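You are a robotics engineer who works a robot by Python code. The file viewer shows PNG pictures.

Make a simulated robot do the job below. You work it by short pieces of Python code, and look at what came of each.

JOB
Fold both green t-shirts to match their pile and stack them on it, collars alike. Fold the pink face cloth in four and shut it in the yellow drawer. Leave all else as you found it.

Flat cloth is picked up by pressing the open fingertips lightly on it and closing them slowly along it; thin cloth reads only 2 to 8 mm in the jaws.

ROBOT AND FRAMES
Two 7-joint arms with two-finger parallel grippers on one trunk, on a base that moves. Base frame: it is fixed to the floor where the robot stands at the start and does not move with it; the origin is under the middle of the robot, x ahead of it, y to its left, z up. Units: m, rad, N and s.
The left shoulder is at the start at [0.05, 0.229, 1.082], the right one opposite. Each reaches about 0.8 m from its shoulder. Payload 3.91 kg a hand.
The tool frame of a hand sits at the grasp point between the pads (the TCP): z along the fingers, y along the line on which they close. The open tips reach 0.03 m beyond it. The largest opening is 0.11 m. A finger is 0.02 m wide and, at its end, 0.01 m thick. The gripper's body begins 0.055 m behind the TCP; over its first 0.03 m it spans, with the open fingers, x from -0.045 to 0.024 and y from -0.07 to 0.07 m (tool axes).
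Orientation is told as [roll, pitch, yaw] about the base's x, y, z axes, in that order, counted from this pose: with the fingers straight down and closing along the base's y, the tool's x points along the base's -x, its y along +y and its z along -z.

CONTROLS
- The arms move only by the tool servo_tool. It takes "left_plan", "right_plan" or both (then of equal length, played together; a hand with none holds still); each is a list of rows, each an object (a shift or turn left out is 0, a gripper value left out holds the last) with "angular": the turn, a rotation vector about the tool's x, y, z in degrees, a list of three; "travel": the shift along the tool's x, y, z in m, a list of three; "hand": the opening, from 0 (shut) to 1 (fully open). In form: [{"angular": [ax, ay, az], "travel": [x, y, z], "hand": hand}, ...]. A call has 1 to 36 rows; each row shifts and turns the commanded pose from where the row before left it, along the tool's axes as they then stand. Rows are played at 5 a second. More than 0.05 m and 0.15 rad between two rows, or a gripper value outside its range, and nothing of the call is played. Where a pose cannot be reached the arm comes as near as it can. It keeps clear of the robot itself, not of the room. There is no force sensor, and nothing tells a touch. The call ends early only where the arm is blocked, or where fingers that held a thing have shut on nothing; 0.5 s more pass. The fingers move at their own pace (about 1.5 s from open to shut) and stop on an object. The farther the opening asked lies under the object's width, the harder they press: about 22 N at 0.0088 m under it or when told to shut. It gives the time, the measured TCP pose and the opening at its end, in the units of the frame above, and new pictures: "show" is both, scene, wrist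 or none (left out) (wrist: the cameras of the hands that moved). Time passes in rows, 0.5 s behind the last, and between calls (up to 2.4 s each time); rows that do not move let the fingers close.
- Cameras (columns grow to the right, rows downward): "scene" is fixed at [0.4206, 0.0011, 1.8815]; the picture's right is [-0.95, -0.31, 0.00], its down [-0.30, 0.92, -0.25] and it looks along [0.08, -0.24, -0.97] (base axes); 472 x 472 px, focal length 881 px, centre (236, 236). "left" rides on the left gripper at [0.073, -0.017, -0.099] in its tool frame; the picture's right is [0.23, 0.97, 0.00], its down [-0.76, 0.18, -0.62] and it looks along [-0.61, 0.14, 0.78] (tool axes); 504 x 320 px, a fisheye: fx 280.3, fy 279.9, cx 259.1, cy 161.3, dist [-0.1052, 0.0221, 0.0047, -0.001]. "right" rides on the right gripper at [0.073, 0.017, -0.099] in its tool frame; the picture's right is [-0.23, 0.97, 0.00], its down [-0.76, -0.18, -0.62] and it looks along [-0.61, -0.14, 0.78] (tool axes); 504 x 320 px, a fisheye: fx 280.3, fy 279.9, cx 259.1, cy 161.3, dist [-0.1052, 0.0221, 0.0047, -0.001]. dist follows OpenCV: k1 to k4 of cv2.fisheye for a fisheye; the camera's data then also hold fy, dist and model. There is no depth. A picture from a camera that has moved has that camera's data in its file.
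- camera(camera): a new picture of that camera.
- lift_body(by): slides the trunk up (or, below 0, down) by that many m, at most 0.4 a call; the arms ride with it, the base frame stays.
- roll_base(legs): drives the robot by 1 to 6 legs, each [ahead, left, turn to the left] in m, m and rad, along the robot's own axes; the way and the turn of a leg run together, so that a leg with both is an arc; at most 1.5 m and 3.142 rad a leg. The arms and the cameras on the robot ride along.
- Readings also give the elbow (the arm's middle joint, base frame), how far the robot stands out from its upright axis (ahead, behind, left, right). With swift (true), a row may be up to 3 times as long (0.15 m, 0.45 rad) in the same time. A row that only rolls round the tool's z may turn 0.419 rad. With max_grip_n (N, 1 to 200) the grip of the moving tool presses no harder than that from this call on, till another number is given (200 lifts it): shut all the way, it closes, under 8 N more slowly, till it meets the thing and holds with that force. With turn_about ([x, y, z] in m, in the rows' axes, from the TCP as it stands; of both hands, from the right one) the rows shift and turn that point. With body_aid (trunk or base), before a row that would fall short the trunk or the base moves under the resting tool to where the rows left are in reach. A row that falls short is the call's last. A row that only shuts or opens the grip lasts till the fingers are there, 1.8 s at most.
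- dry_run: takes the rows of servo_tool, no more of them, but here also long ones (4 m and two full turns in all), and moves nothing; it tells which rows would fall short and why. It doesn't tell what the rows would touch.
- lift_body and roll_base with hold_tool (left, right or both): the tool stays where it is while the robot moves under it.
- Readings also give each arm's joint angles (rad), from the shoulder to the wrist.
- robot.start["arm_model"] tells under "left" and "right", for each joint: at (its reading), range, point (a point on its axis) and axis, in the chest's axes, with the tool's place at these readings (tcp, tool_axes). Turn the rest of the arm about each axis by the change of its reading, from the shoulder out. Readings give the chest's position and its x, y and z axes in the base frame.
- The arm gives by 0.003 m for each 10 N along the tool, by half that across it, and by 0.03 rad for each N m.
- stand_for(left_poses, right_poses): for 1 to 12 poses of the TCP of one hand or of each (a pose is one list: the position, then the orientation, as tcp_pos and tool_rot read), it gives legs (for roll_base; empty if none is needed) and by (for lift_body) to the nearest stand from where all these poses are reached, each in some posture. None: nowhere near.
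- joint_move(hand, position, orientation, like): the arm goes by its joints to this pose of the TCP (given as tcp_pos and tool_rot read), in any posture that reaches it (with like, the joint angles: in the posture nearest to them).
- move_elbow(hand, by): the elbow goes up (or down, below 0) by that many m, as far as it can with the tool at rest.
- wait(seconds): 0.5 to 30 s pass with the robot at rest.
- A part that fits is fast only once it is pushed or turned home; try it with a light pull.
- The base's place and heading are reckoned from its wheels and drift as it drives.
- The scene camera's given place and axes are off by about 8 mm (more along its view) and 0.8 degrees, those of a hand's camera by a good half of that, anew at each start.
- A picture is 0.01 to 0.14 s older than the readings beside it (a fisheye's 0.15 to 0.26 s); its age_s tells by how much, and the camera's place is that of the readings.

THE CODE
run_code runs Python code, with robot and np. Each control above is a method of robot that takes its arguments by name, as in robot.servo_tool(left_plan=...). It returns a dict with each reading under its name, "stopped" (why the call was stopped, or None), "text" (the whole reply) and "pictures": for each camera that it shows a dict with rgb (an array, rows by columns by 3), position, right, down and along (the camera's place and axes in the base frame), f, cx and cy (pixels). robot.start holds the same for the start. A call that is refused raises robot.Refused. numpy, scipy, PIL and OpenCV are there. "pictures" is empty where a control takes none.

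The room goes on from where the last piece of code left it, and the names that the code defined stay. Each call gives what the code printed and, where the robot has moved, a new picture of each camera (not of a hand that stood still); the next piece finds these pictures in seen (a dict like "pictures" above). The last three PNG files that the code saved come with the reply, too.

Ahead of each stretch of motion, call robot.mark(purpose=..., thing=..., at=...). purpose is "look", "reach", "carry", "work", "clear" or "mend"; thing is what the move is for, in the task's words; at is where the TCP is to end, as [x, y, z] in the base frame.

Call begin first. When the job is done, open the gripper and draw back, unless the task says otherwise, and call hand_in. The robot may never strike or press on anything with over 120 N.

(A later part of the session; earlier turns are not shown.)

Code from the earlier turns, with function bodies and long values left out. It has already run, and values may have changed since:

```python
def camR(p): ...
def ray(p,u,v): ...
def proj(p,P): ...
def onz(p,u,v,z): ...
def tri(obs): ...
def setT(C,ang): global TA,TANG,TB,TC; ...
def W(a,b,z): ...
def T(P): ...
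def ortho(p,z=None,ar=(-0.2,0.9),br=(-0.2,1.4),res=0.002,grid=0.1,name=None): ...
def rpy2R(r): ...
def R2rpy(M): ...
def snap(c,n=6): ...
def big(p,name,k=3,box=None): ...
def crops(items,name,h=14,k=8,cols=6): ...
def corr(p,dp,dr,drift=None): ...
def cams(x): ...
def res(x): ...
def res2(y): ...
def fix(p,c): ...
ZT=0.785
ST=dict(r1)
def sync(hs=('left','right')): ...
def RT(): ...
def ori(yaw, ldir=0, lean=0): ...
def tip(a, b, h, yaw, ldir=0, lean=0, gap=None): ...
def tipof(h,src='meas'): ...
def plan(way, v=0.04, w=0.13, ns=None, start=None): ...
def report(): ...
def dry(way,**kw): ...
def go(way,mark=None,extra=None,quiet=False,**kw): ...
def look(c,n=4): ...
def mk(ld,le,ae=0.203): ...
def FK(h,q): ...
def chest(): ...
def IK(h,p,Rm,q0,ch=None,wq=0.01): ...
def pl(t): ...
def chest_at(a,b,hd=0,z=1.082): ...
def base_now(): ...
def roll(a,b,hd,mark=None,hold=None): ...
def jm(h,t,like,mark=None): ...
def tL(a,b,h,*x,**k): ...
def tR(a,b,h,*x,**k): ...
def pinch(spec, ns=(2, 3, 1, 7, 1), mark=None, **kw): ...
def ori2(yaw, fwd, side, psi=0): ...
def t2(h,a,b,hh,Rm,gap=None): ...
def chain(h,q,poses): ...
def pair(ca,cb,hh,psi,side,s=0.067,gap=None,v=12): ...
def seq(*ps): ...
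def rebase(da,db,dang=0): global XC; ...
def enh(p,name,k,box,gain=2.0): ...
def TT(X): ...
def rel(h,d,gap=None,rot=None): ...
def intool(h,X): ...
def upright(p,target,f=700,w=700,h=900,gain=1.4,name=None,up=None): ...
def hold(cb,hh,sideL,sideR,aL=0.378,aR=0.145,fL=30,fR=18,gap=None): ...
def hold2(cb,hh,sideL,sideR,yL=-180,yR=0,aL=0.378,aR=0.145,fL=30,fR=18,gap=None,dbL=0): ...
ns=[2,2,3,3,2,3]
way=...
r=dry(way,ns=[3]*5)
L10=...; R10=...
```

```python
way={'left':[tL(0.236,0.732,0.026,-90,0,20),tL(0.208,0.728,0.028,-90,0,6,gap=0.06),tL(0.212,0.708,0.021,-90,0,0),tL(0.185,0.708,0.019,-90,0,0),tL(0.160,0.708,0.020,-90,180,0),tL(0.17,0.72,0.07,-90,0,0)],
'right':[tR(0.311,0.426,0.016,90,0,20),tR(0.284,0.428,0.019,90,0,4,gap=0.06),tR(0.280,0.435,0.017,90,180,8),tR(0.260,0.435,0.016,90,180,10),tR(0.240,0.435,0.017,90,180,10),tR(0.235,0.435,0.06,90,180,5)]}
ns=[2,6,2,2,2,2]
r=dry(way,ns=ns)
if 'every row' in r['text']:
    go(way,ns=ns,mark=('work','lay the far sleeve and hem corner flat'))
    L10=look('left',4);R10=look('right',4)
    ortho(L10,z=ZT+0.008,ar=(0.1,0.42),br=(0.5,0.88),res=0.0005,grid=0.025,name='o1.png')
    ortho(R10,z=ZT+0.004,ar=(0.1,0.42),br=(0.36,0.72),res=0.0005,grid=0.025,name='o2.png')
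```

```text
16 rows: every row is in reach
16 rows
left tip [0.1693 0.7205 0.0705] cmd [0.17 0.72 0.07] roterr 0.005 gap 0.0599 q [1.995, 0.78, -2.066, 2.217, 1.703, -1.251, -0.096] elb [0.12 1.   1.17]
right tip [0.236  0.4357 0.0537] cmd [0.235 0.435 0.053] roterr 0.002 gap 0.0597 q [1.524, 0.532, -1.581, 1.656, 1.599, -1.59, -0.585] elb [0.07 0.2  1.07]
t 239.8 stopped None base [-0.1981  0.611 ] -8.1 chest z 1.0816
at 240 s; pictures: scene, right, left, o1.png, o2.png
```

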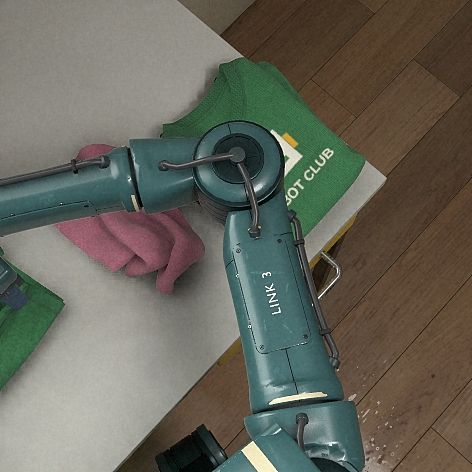

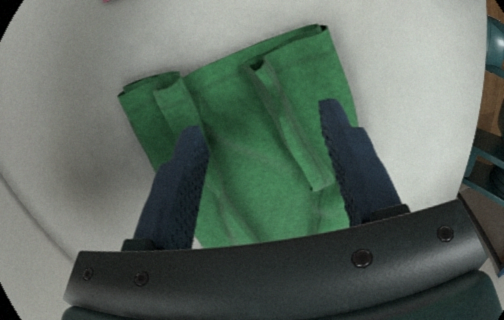

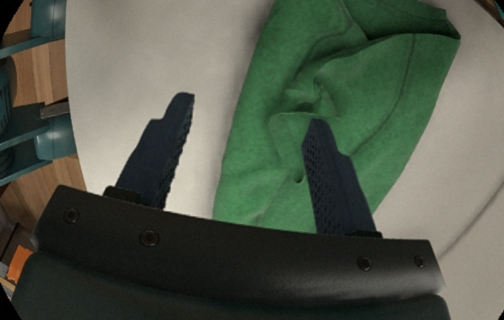

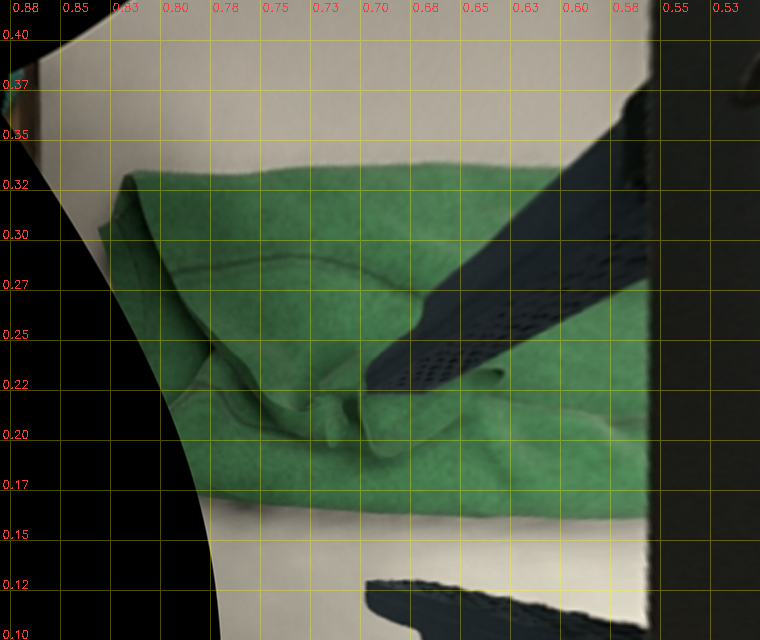

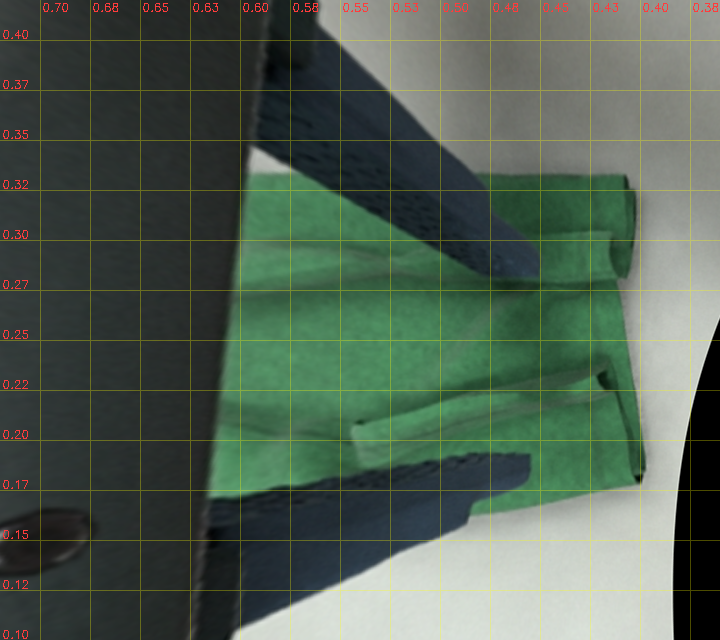

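```python
RL=ori2(-180,15,8);RR=ori2(0,35,8)
way={'left':[t2('left',0.27,0.60,0.08,ori2(-135,8,2)),t2('left',0.313,0.415,0.035,RL,gap=0.044)],'right':[t2('right',0.205,0.42,0.06,ori2(45,20,4)),t2('right',0.198,0.411,0.035,RR,gap=0.044)]}
arc=seq(hold2(0.428,0.003,8,8,aL=0.313,aR=0.198,fL=15,fR=35),hold2(0.445,0.05,4,4,aL=0.316,aR=0.185,fL=13,fR=33),hold2(0.50,0.11,0,2,aL=0.316,aR=0.183,fL=10,fR=30),hold2(0.60,0.143,-5,0,aL=0.316,aR=0.183,fL=5,fR=27),hold2(0.69,0.115,-15,0,aL=0.316,aR=0.183,fL=0,fR=24),hold2(0.75,0.07,-25,3,aL=0.316,aR=0.183,fL=0,fR=22),hold2(0.776,0.032,-30,5,aL=0.316,aR=0.183,fL=0,fR=22))
r=dry({h:way[h]+arc[h] for h in way},v=0.049,w=0.149)
if 'every row' in r['text']:
    go(way,mark=('reach','hem corners of the second green t-shirt'))
    L10=look('left',4);R10=look('right',4)
    ortho(L10,z=ZT+0.005,ar=(0.1,0.42),br=(0.33,0.65),res=0.0005,grid=0.025,name='o1.png')
    ortho(R10,z=ZT+0.004,ar=(0.1,0.42),br=(0.33,0.65),res=0.0005,grid=0.025,name='o2.png')
```

```text
27 rows: every row is in reach
14 rows
left tip [0.3118 0.4153 0.0345] cmd [0.313 0.415 0.035] roterr 0.004 gap 0.044 q [1.639, -0.389, -1.958, 0.757, 1.623, -1.393, -1.869] elb [0.14 0.66 1.09]
right tip [0.1993 0.4123 0.0289] cmd [0.198 0.411 0.028] roterr 0.004 gap 0.0435 q [1.19, 0.962, -1.525, 2.356, 0.661, -1.253, 1.401] elb [-0.04  0.11  1.01]
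t 243.8 stopped None base [-0.198   0.6109] -8.1 chest z 1.0808
at 244 s; pictures: scene, right, left, o1.png, o2.png
```

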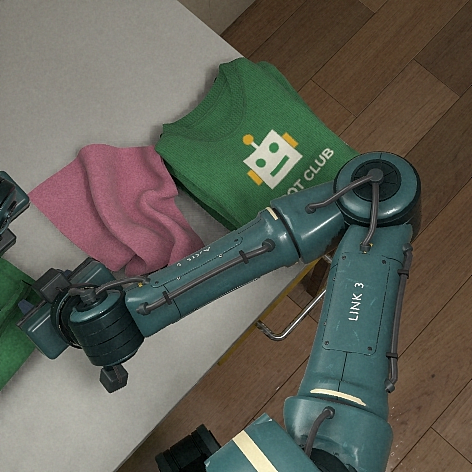

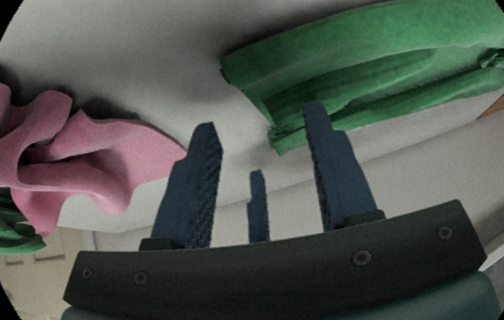

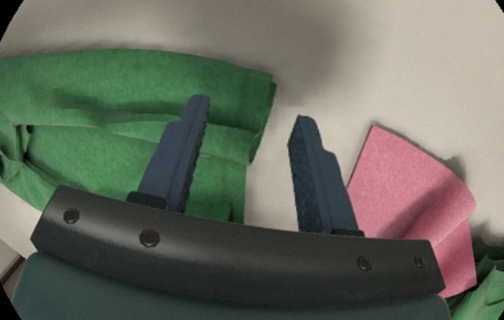

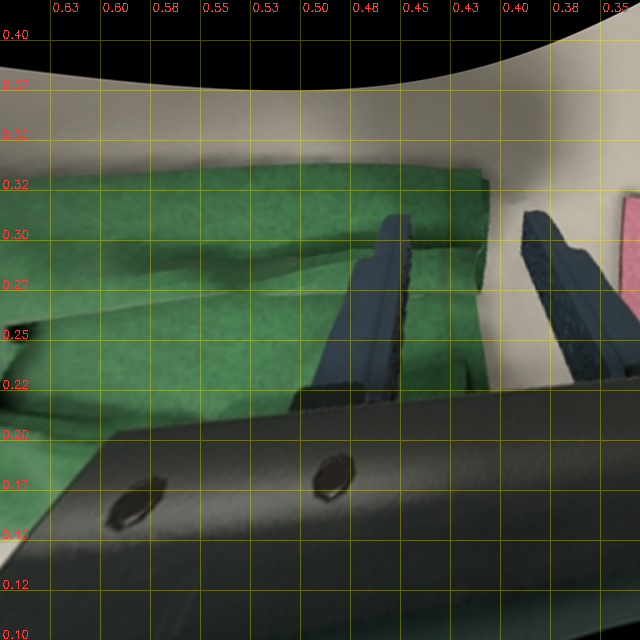

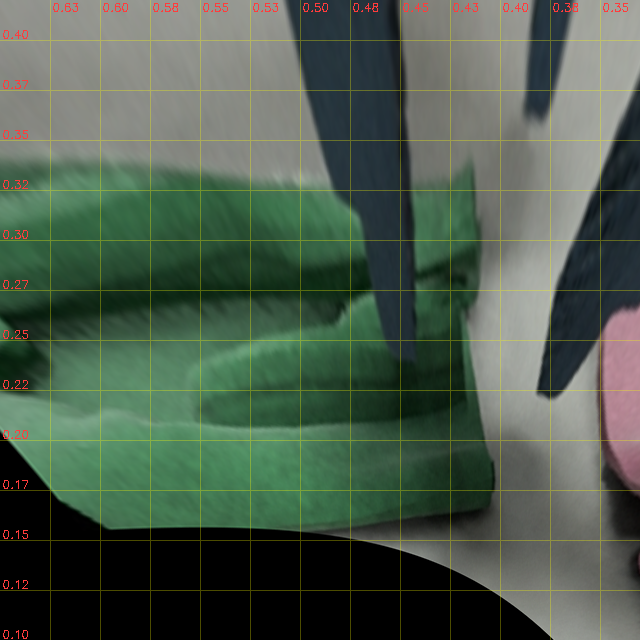

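```python
way={'left':[t2('left',0.316,0.420,0.018,RL),t2('left',0.316,0.420,0.004,RL),t2('left',0.316,0.433,0.001,RL,gap=0),(None,None,0)],
'right':[t2('right',0.195,0.417,0.02,RR),t2('right',0.195,0.417,0.007,RR),t2('right',0.195,0.430,0.004,RR,gap=0),(None,None,0)]}
go(way,ns=[2,3,8,1])
L10=look('left',2);R10=look('right',2);enh(L10,'o1.png',2,(0,0,504,260),1.3);enh(R10,'o2.png',2,(0,0,504,260),1.3)
```

```text
14 rows
left tip [0.3147 0.432  0.004 ] cmd [0.316 0.433 0.001] roterr 0.004 gap 0.0078 q [1.606, -0.34, -2.016, 0.829, 1.611, -1.323, -1.829] elb [0.15 0.67 1.08]
right tip [0.1954 0.4302 0.0001] cmd [ 0.195  0.43  -0.003] roterr 0.006 gap 0.007 q [1.107, 0.895, -1.559, 2.321, 0.538, -1.255, 1.454] elb [-0.03  0.12  0.99]
t 253.5 stopped None base [-0.198   0.6109] -8.1 chest z 1.0818
at 254 s; pictures: scene, right, left, o1.png, o2.png
```

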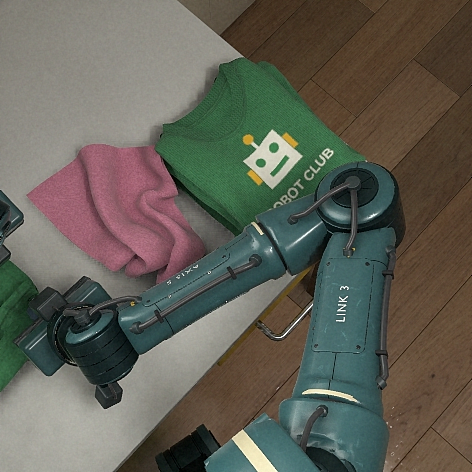

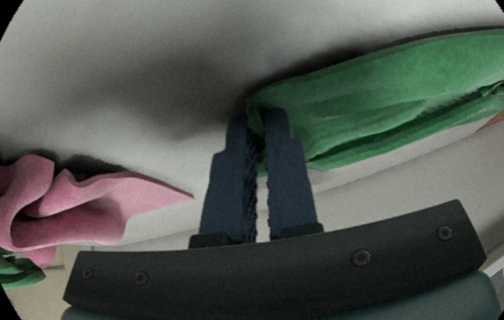

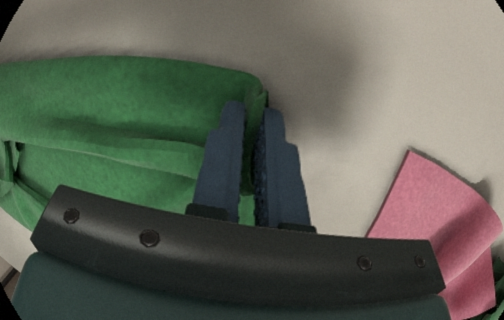

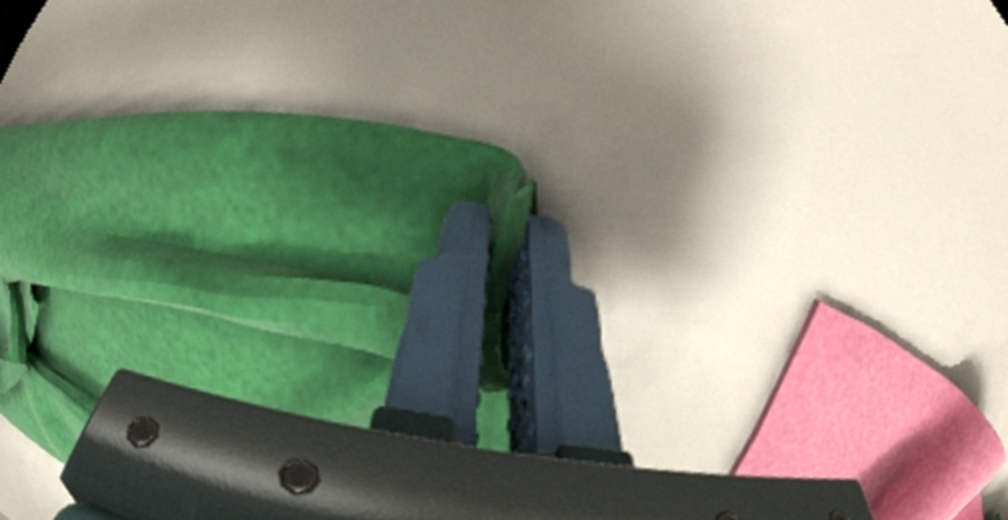

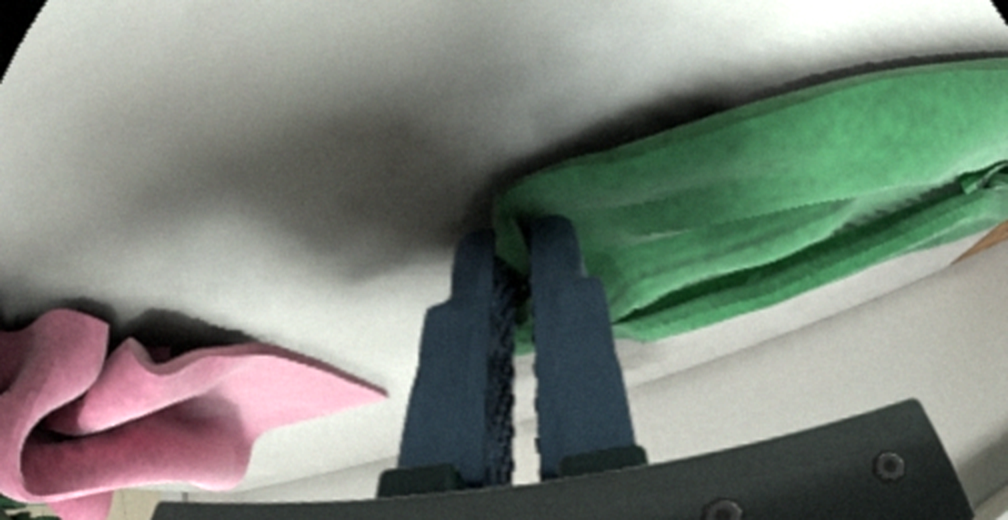

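```python
kw=dict(aL=0.318,aR=0.184)
arc=seq(hold2(0.445,0.045,4,4,aL=0.319,aR=0.187,fL=13,fR=33),hold2(0.50,0.105,0,2,fL=10,fR=30,**kw),hold2(0.60,0.140,-5,0,fL=5,fR=27,**kw),hold2(0.685,0.115,-15,0,fL=0,fR=24,**kw),hold2(0.745,0.07,-25,2,fL=0,fR=22,**kw),hold2(0.774,0.032,-30,3,fL=0,fR=22,**kw))
ns=[3,3,4,4,3,3]
r=dry(arc,ns=ns)
if 'every row' in r['text']:
    go(arc,ns=ns,mark=('work','fold the second green t-shirt in half'))
    L10=look('left',3);R10=look('right',3);enh(L10,'o1.png',2,(0,0,504,260),1.3);enh(R10,'o2.png',2,(0,0,504,260),1.3)
    ortho(R10,z=ZT+0.01,ar=(0.1,0.42),br=(0.55,0.9),res=0.0005,grid=0.025,name='o3.png')
```

```text
20 rows: every row is in reach
20 rows
left tip [0.3172 0.7743 0.0332] cmd [0.318 0.774 0.032] roterr 0.011 gap 0.0065 q [1.555, 1.054, -1.775, 1.635, 1.991, -1.044, -2.587] elb [0.08 1.06 1.08]
right tip [0.1834 0.7747 0.0258] cmd [0.184 0.774 0.025] roterr 0.005 gap 0.0035 q [1.37, -0.367, -1.637, 1.428, 0.997, -1.541, 1.682] elb [0.11 0.46 1.02]
t 258.0 stopped None base [-0.198   0.6109] -8.1 chest z 1.0815
at 258 s; pictures: scene, right, left, o1.png, o2.png, o3.png
```

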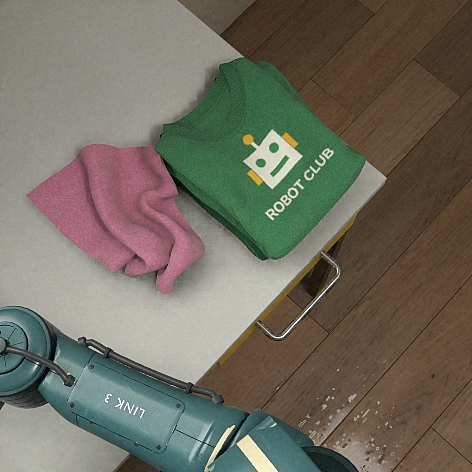

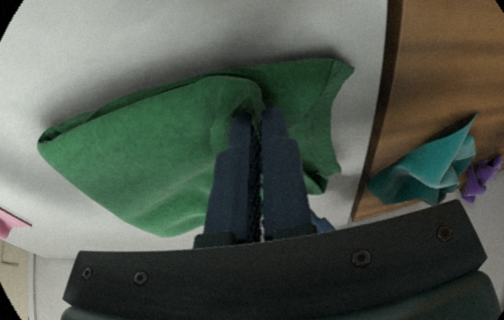

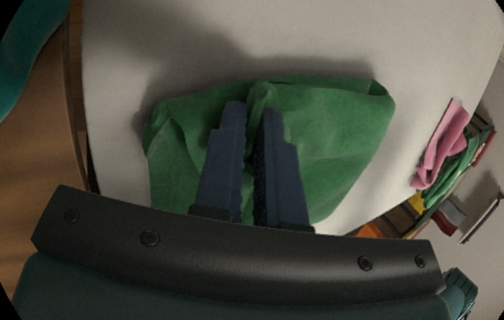

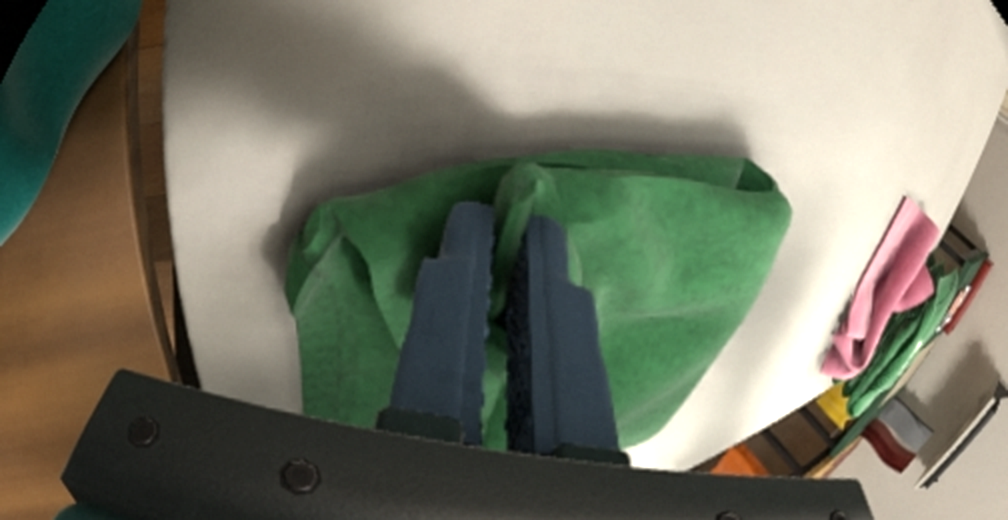

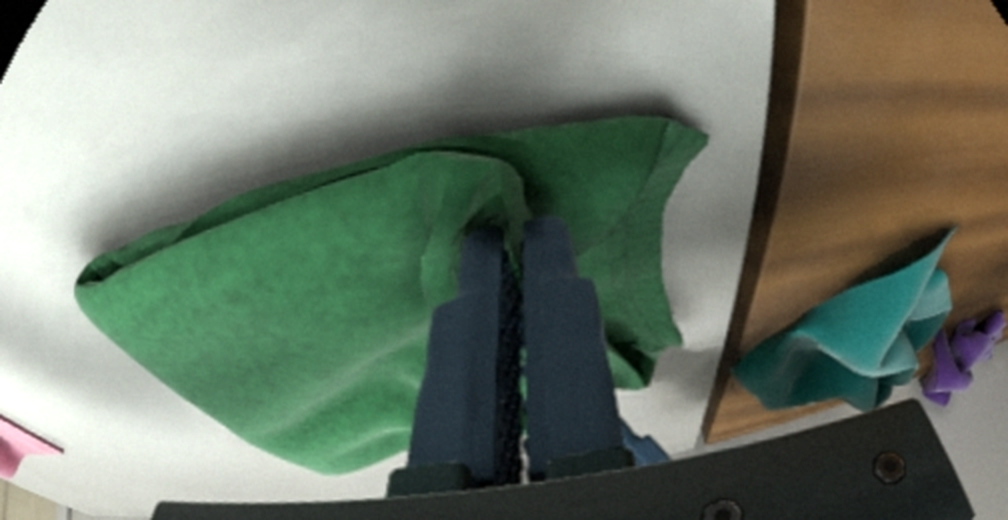

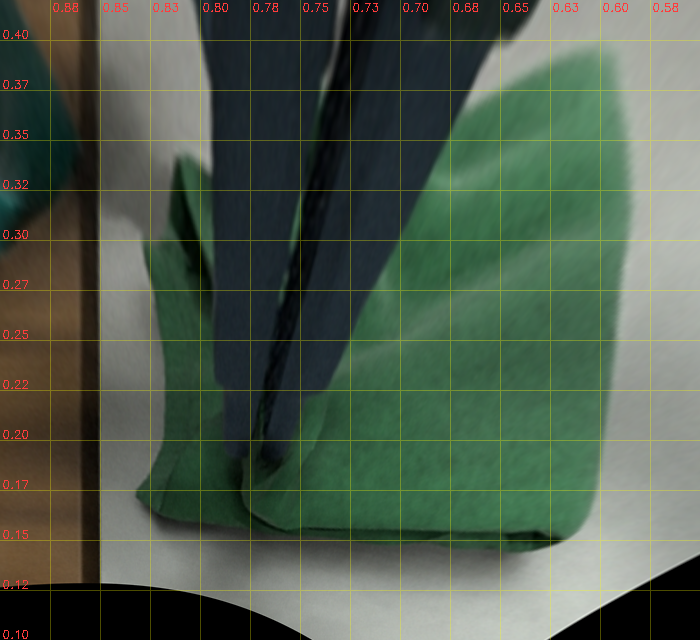

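```python
way=seq(hold2(0.785,0.030,-28,6,fL=0,fR=22,**kw),hold2(0.810,0.034,-10,16,fL=0,fR=22,gap=0.055,**kw),hold2(0.822,0.045,-3,20,fL=0,fR=22,**kw),hold2(0.815,0.085,0,20,fL=0,fR=20,**kw))
RL=ori2(-180,-12,12);RR=ori2(0,12,12)
way2={'left':[t2('left',0.32,0.70,0.085,ori2(-180,-6,6)),t2('left',0.316,0.613,0.06,RL,gap=0.048)],'right':[t2('right',0.18,0.70,0.085,ori2(0,15,14)),t2('right',0.178,0.620,0.06,RR,gap=0.048)]}
ns=[2,6,2,2]
r=dry({h:way[h]+way2[h] for h in way},ns=ns+[0,0])
if 'every row' in r['text']:
    go(way,ns=ns,mark=('clear','hem of the second green t-shirt'),quiet=True)
    go(way2,mark=('reach','fold of the second green t-shirt'))
    L10=look('left',3);R10=look('right',3)
    ortho(L10,z=ZT+0.012,ar=(0.1,0.42),br=(0.5,0.9),res=0.0005,grid=0.025,name='o1.png')
    ortho(R10,z=ZT+0.012,ar=(0.1,0.42),br=(0.5,0.9),res=0.0005,grid=0.025,name='o2.png')
```

```text
18 rows: every row is in reach
6 rows
left tip [0.3151 0.6123 0.06  ] cmd [0.316 0.613 0.06 ] roterr 0.005 gap 0.047 q [1.663, 0.14, -1.848, 1.054, 1.855, -1.679, -2.1] elb [0.19 0.81 1.1 ]
right tip [0.1779 0.6207 0.054 ] cmd [0.178 0.62  0.053] roterr 0.003 gap 0.0483 q [1.323, 0.239, -1.447, 1.95, 1.168, -1.504, 1.555] elb [0.1  0.28 1.01]
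t 262.9 stopped None base [-0.198   0.6109] -8.1 chest z 1.0822
at 263 s; pictures: scene, right, left, o1.png, o2.png
```

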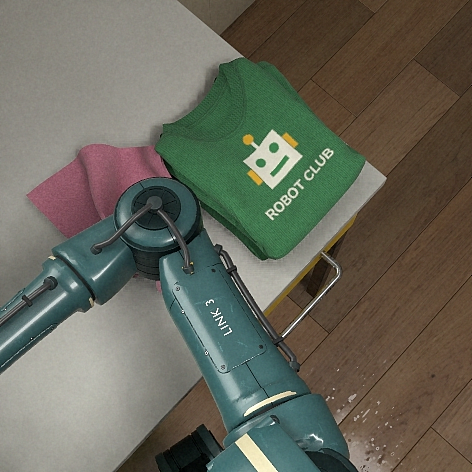

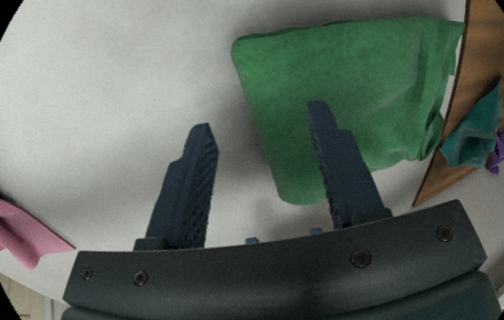

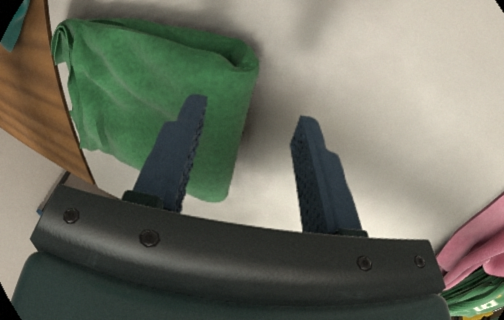

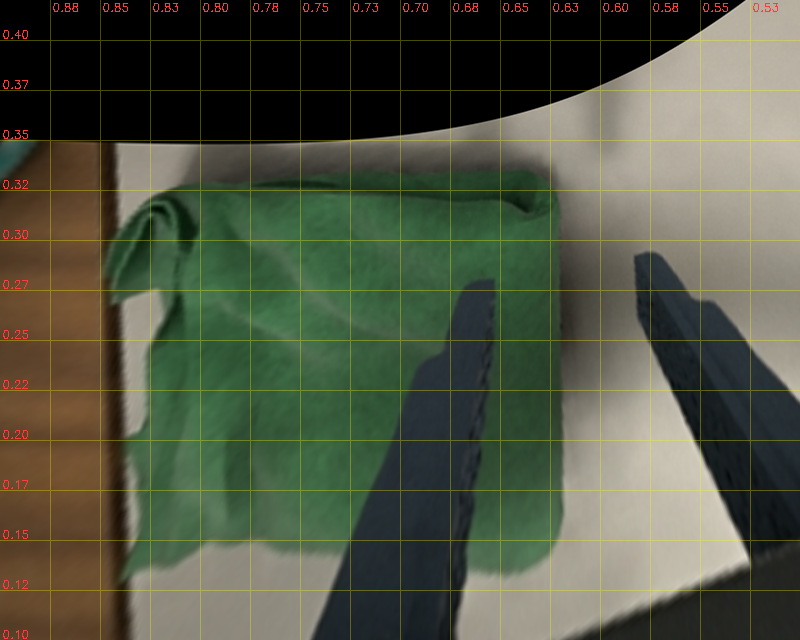

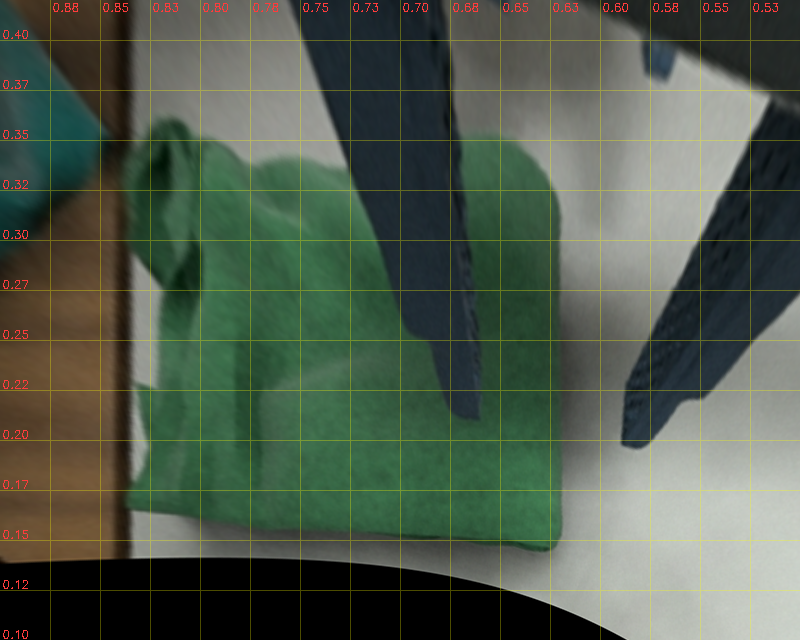

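```python
way={'left':[t2('left',0.309,0.630,0.025,RL),t2('left',0.309,0.630,0.005,RL),t2('left',0.309,0.642,0.002,RL,gap=0),(None,None,0)],
'right':[t2('right',0.174,0.631,0.025,RR),t2('right',0.174,0.631,0.007,RR),t2('right',0.174,0.643,0.004,RR,gap=0),(None,None,0)]}
go(way,ns=[2,3,8,1])
L10=look('left',2);R10=look('right',2);enh(L10,'o1.png',2,(0,0,504,260),1.3);enh(R10,'o2.png',2,(0,0,504,260),1.3)
```

```text
14 rows
left tip [0.3089 0.6417 0.0055] cmd [0.309 0.642 0.002] roterr 0.003 gap 0.0073 q [1.595, 0.223, -1.904, 1.152, 1.805, -1.569, -2.089] elb [0.19 0.84 1.08]
right tip [0.1735 0.6436 0.0005] cmd [ 0.174  0.643 -0.003] roterr 0.006 gap 0.0103 q [1.246, 0.176, -1.548, 1.874, 1.051, -1.419, 1.574] elb [0.1  0.3  0.98]
t 267.2 stopped None base [-0.198   0.6109] -8.1 chest z 1.0817
at 267 s; pictures: scene, right, left, o1.png, o2.png
```

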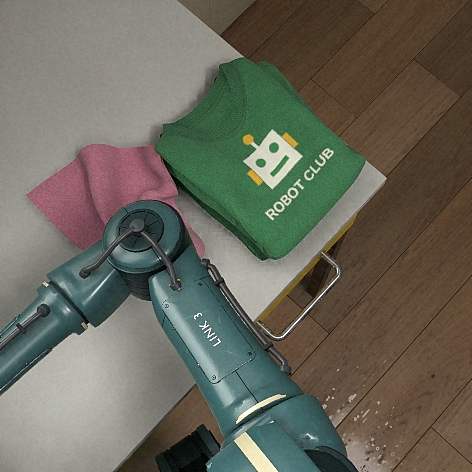

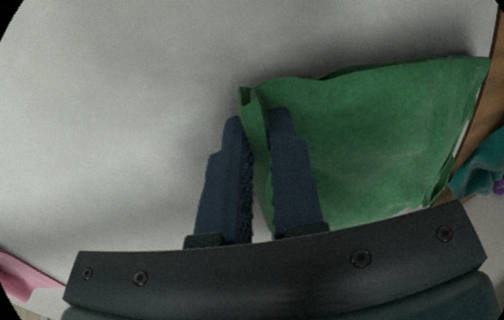

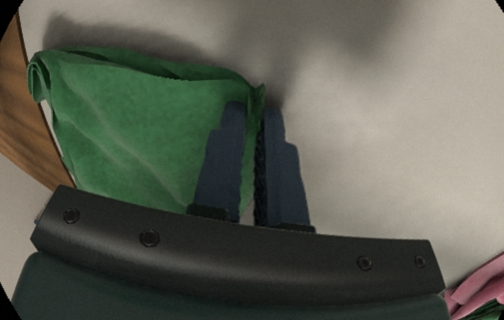

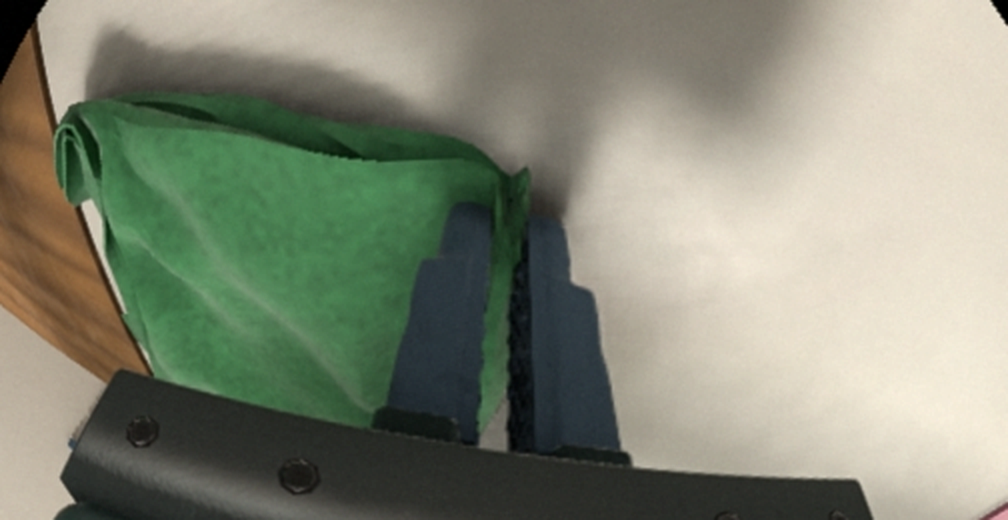

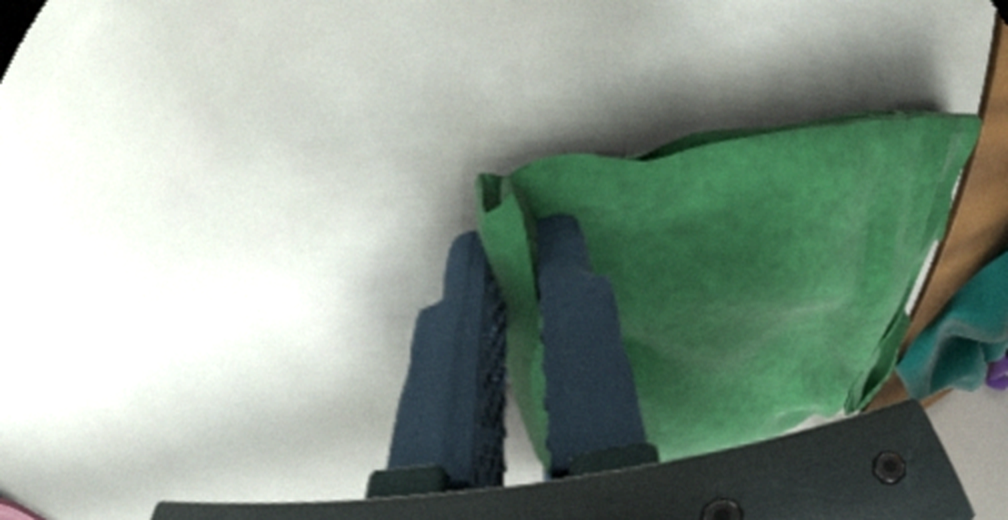

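```python
way=seq(pair(0.2415,0.652,0.06,0,10),pair(0.243,0.68,0.17,0,5),pair(0.25,0.67,0.28,10,0),pair(0.27,0.59,0.32,50,0),pair(0.285,0.51,0.32,82,0))
ns=[3,4,4,6,6]
r=dry(way,ns=ns)
if 'every row' in r['text']:
    go(way,ns=ns,mark=('carry','second folded green t-shirt'))
    if ST['left_finger_gap']>0.004 and ST['right_finger_gap']>0.004:
        roll(-0.36,0.15,0,mark=('carry','second folded green t-shirt',W(0.13,0.12,ZT+0.35)))
    S4=look('scene');L4=look('left');R4=look('right');big(S4,'o1.png',2)
    ortho(L4,z=0.84,ar=(-0.05,0.4),br=(-0.1,0.4),res=0.0007,grid=0.025,name='o2.png')
    ortho(R4,z=0.84,ar=(-0.05,0.4),br=(-0.1,0.4),res=0.0007,grid=0.025,name='o3.png')
```

```text
23 rows: every row is in reach
23 rows
left tip [0.2942 0.5752 0.32  ] cmd [0.2943 0.5763 0.32  ] roterr 0.005 gap 0.0065 q [2.185, 0.293, -1.784, 1.201, 2.26, -1.599, -0.663] elb [0.14 0.86 1.25]
right tip [0.2769 0.4457 0.3137] cmd [0.2757 0.4437 0.313 ] roterr 0.004 gap 0.0086 q [1.922, 0.45, -1.353, 1.304, 1.923, -1.833, -0.59] elb [0.07 0.22 1.18]
t 272.3 stopped None base [-0.198   0.6109] -8.1 chest z 1.0819
left tip [0.1338 0.178  0.3201] cmd [0.1338 0.178  0.3201] roterr 0.000 gap 0.0065 q [2.183, 0.293, -1.784, 1.201, 2.26, -1.599, -0.665] elb [-0.06  0.44  1.25]
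right tip [0.1327 0.0475 0.3138] cmd [0.1327 0.0475 0.3138] roterr 0.000 gap 0.0086 q [1.918, 0.45, -1.349, 1.299, 1.929, -1.834, -0.595] elb [-0.04 -0.2   1.18]
t 276.8 stopped None base [-0.3582  0.1492] -0.6 chest z 1.0818
at 277 s; pictures: scene, right, left, o1.png, o2.png, o3.png
```

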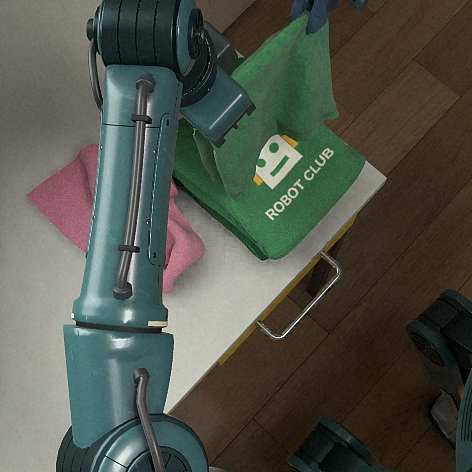

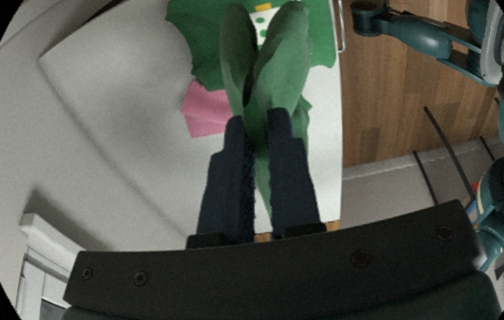

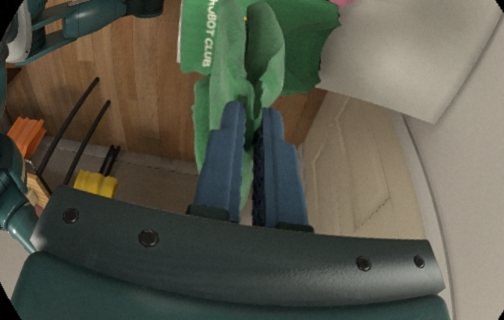

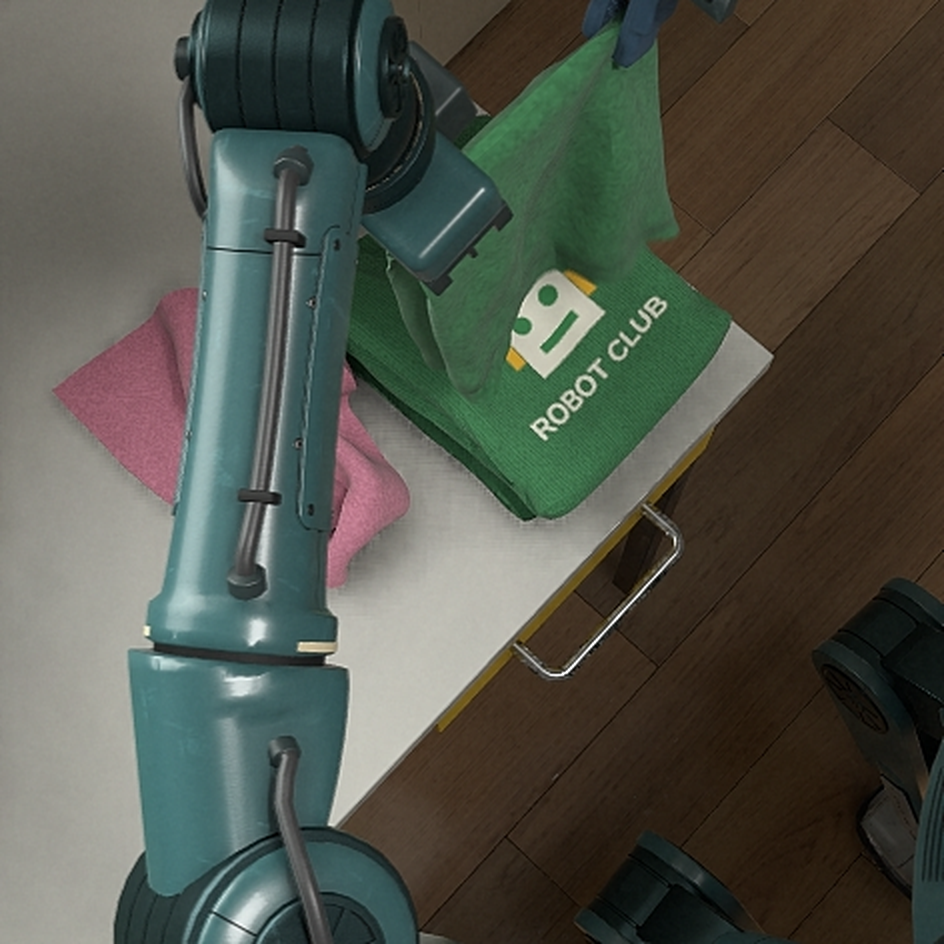

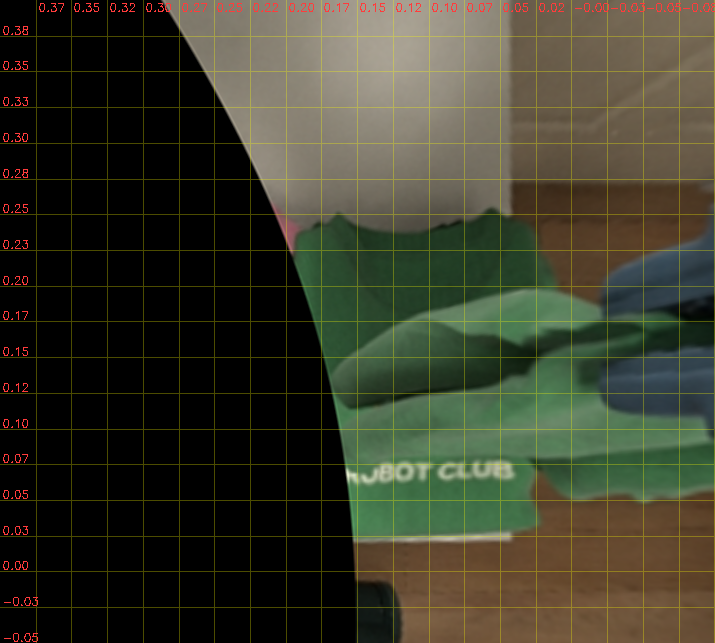

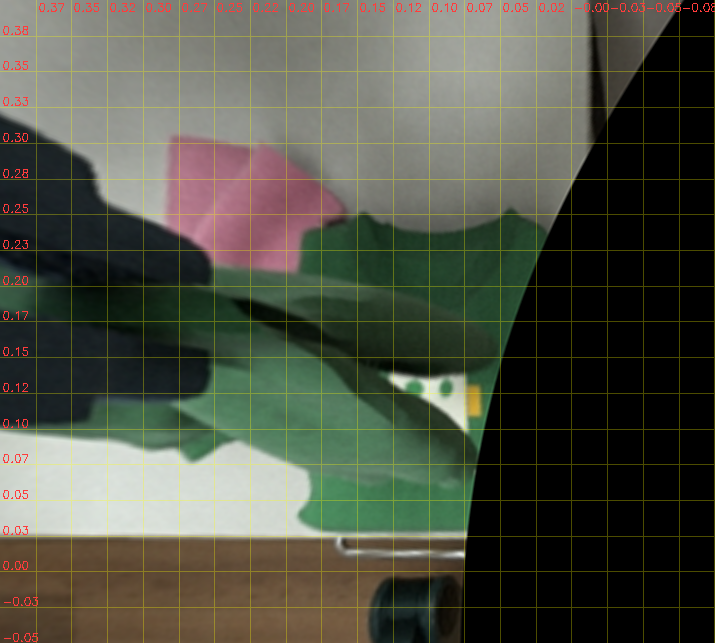

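```python
rebase(0.002,0.001)
way=seq(pair(0.225,0.100,0.30,90,-6),pair(0.262,0.097,0.256,90,-10),pair(0.215,0.098,0.240,90,-12),pair(0.158,0.100,0.214,90,-18))
wayf=seq(pair(0.10,0.102,0.156,90,-28),pair(0.046,0.103,0.080,90,-36))
ns=[4,3,3,3]
r=dry({h:way[h]+wayf[h] for h in way},ns=ns+[4,5])
if 'every row' in r['text']:
    go(way,ns=ns,mark=('carry','second folded green t-shirt onto the pile'))
    L4=look('left');R4=look('right');big(L4,'o2.png',2);big(R4,'o3.png',2)
```

```text
22 rows: every row is in reach
13 rows
left tip [0.1579 0.1668 0.2135] cmd [0.158 0.167 0.214] roterr 0.005 gap 0.0065 q [2.149, 0.386, -1.95, 1.62, 1.906, -1.098, -0.442] elb [-0.06  0.47  1.24]
right tip [0.1578 0.0334 0.2065] cmd [0.158 0.033 0.207] roterr 0.006 gap 0.0084 q [1.747, 0.665, -1.442, 1.721, 1.583, -1.447, -0.539] elb [-0.06 -0.26  1.13]
t 281.3 stopped None base [-0.3601  0.1484] -0.6 chest z 1.0822
at 282 s; pictures: scene, right, left, o2.png, o3.png
```

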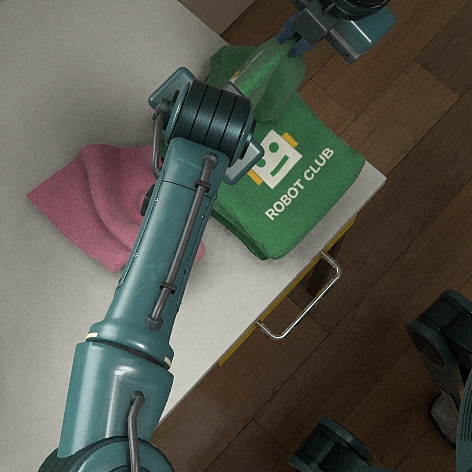

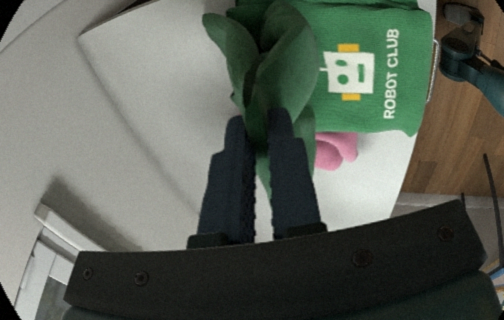

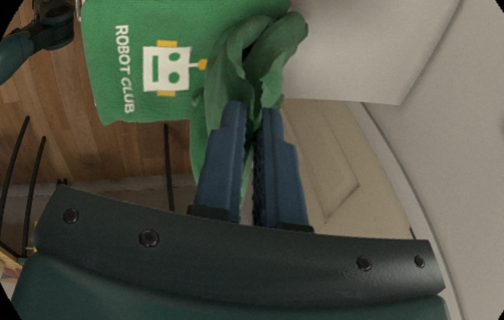

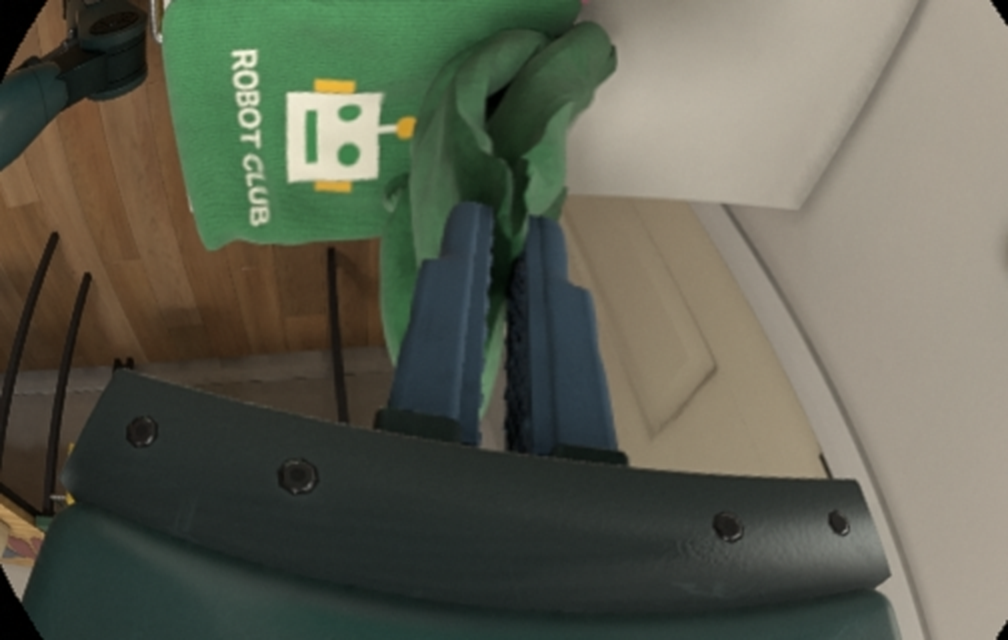

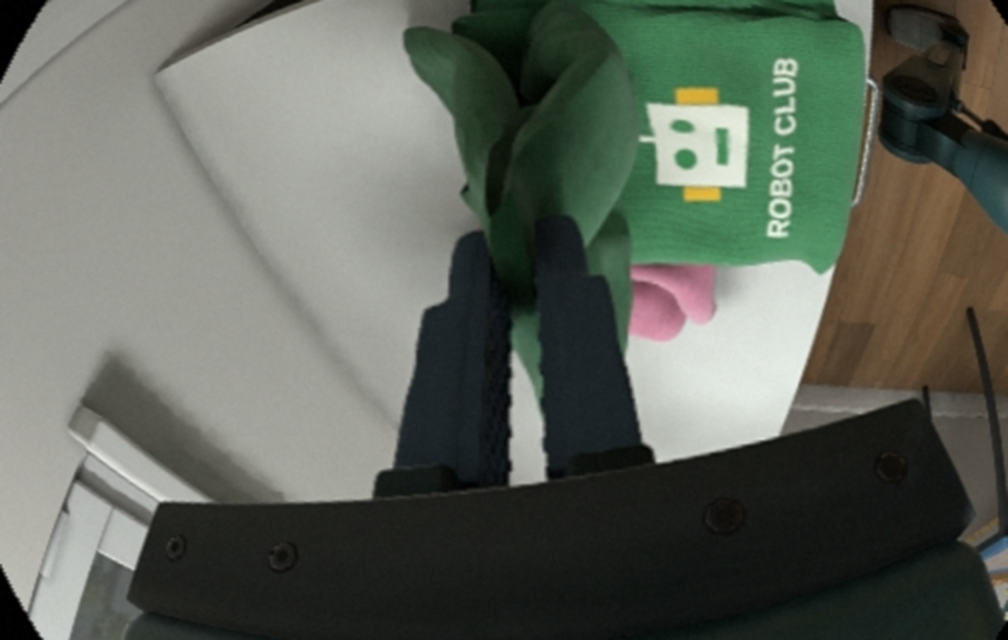

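```python
S4=look('scene',6);L4=look('left',6);R4=look('right',6)
enh(S4,'o1.png',7,(190,20,330,150),1.8);enh(L4,'o2.png',6,(165,0,320,190),1.7);enh(R4,'o3.png',6,(190,0,345,170),1.9)
X,e=tri([(S4,296,93),(L4,196,92)]);print(TT(X),e)
```

```text
[ 0.176 -0.029 -0.058] [0.0044, 0.0044]
at 282 s; pictures: o1.png, o2.png, o3.png
```

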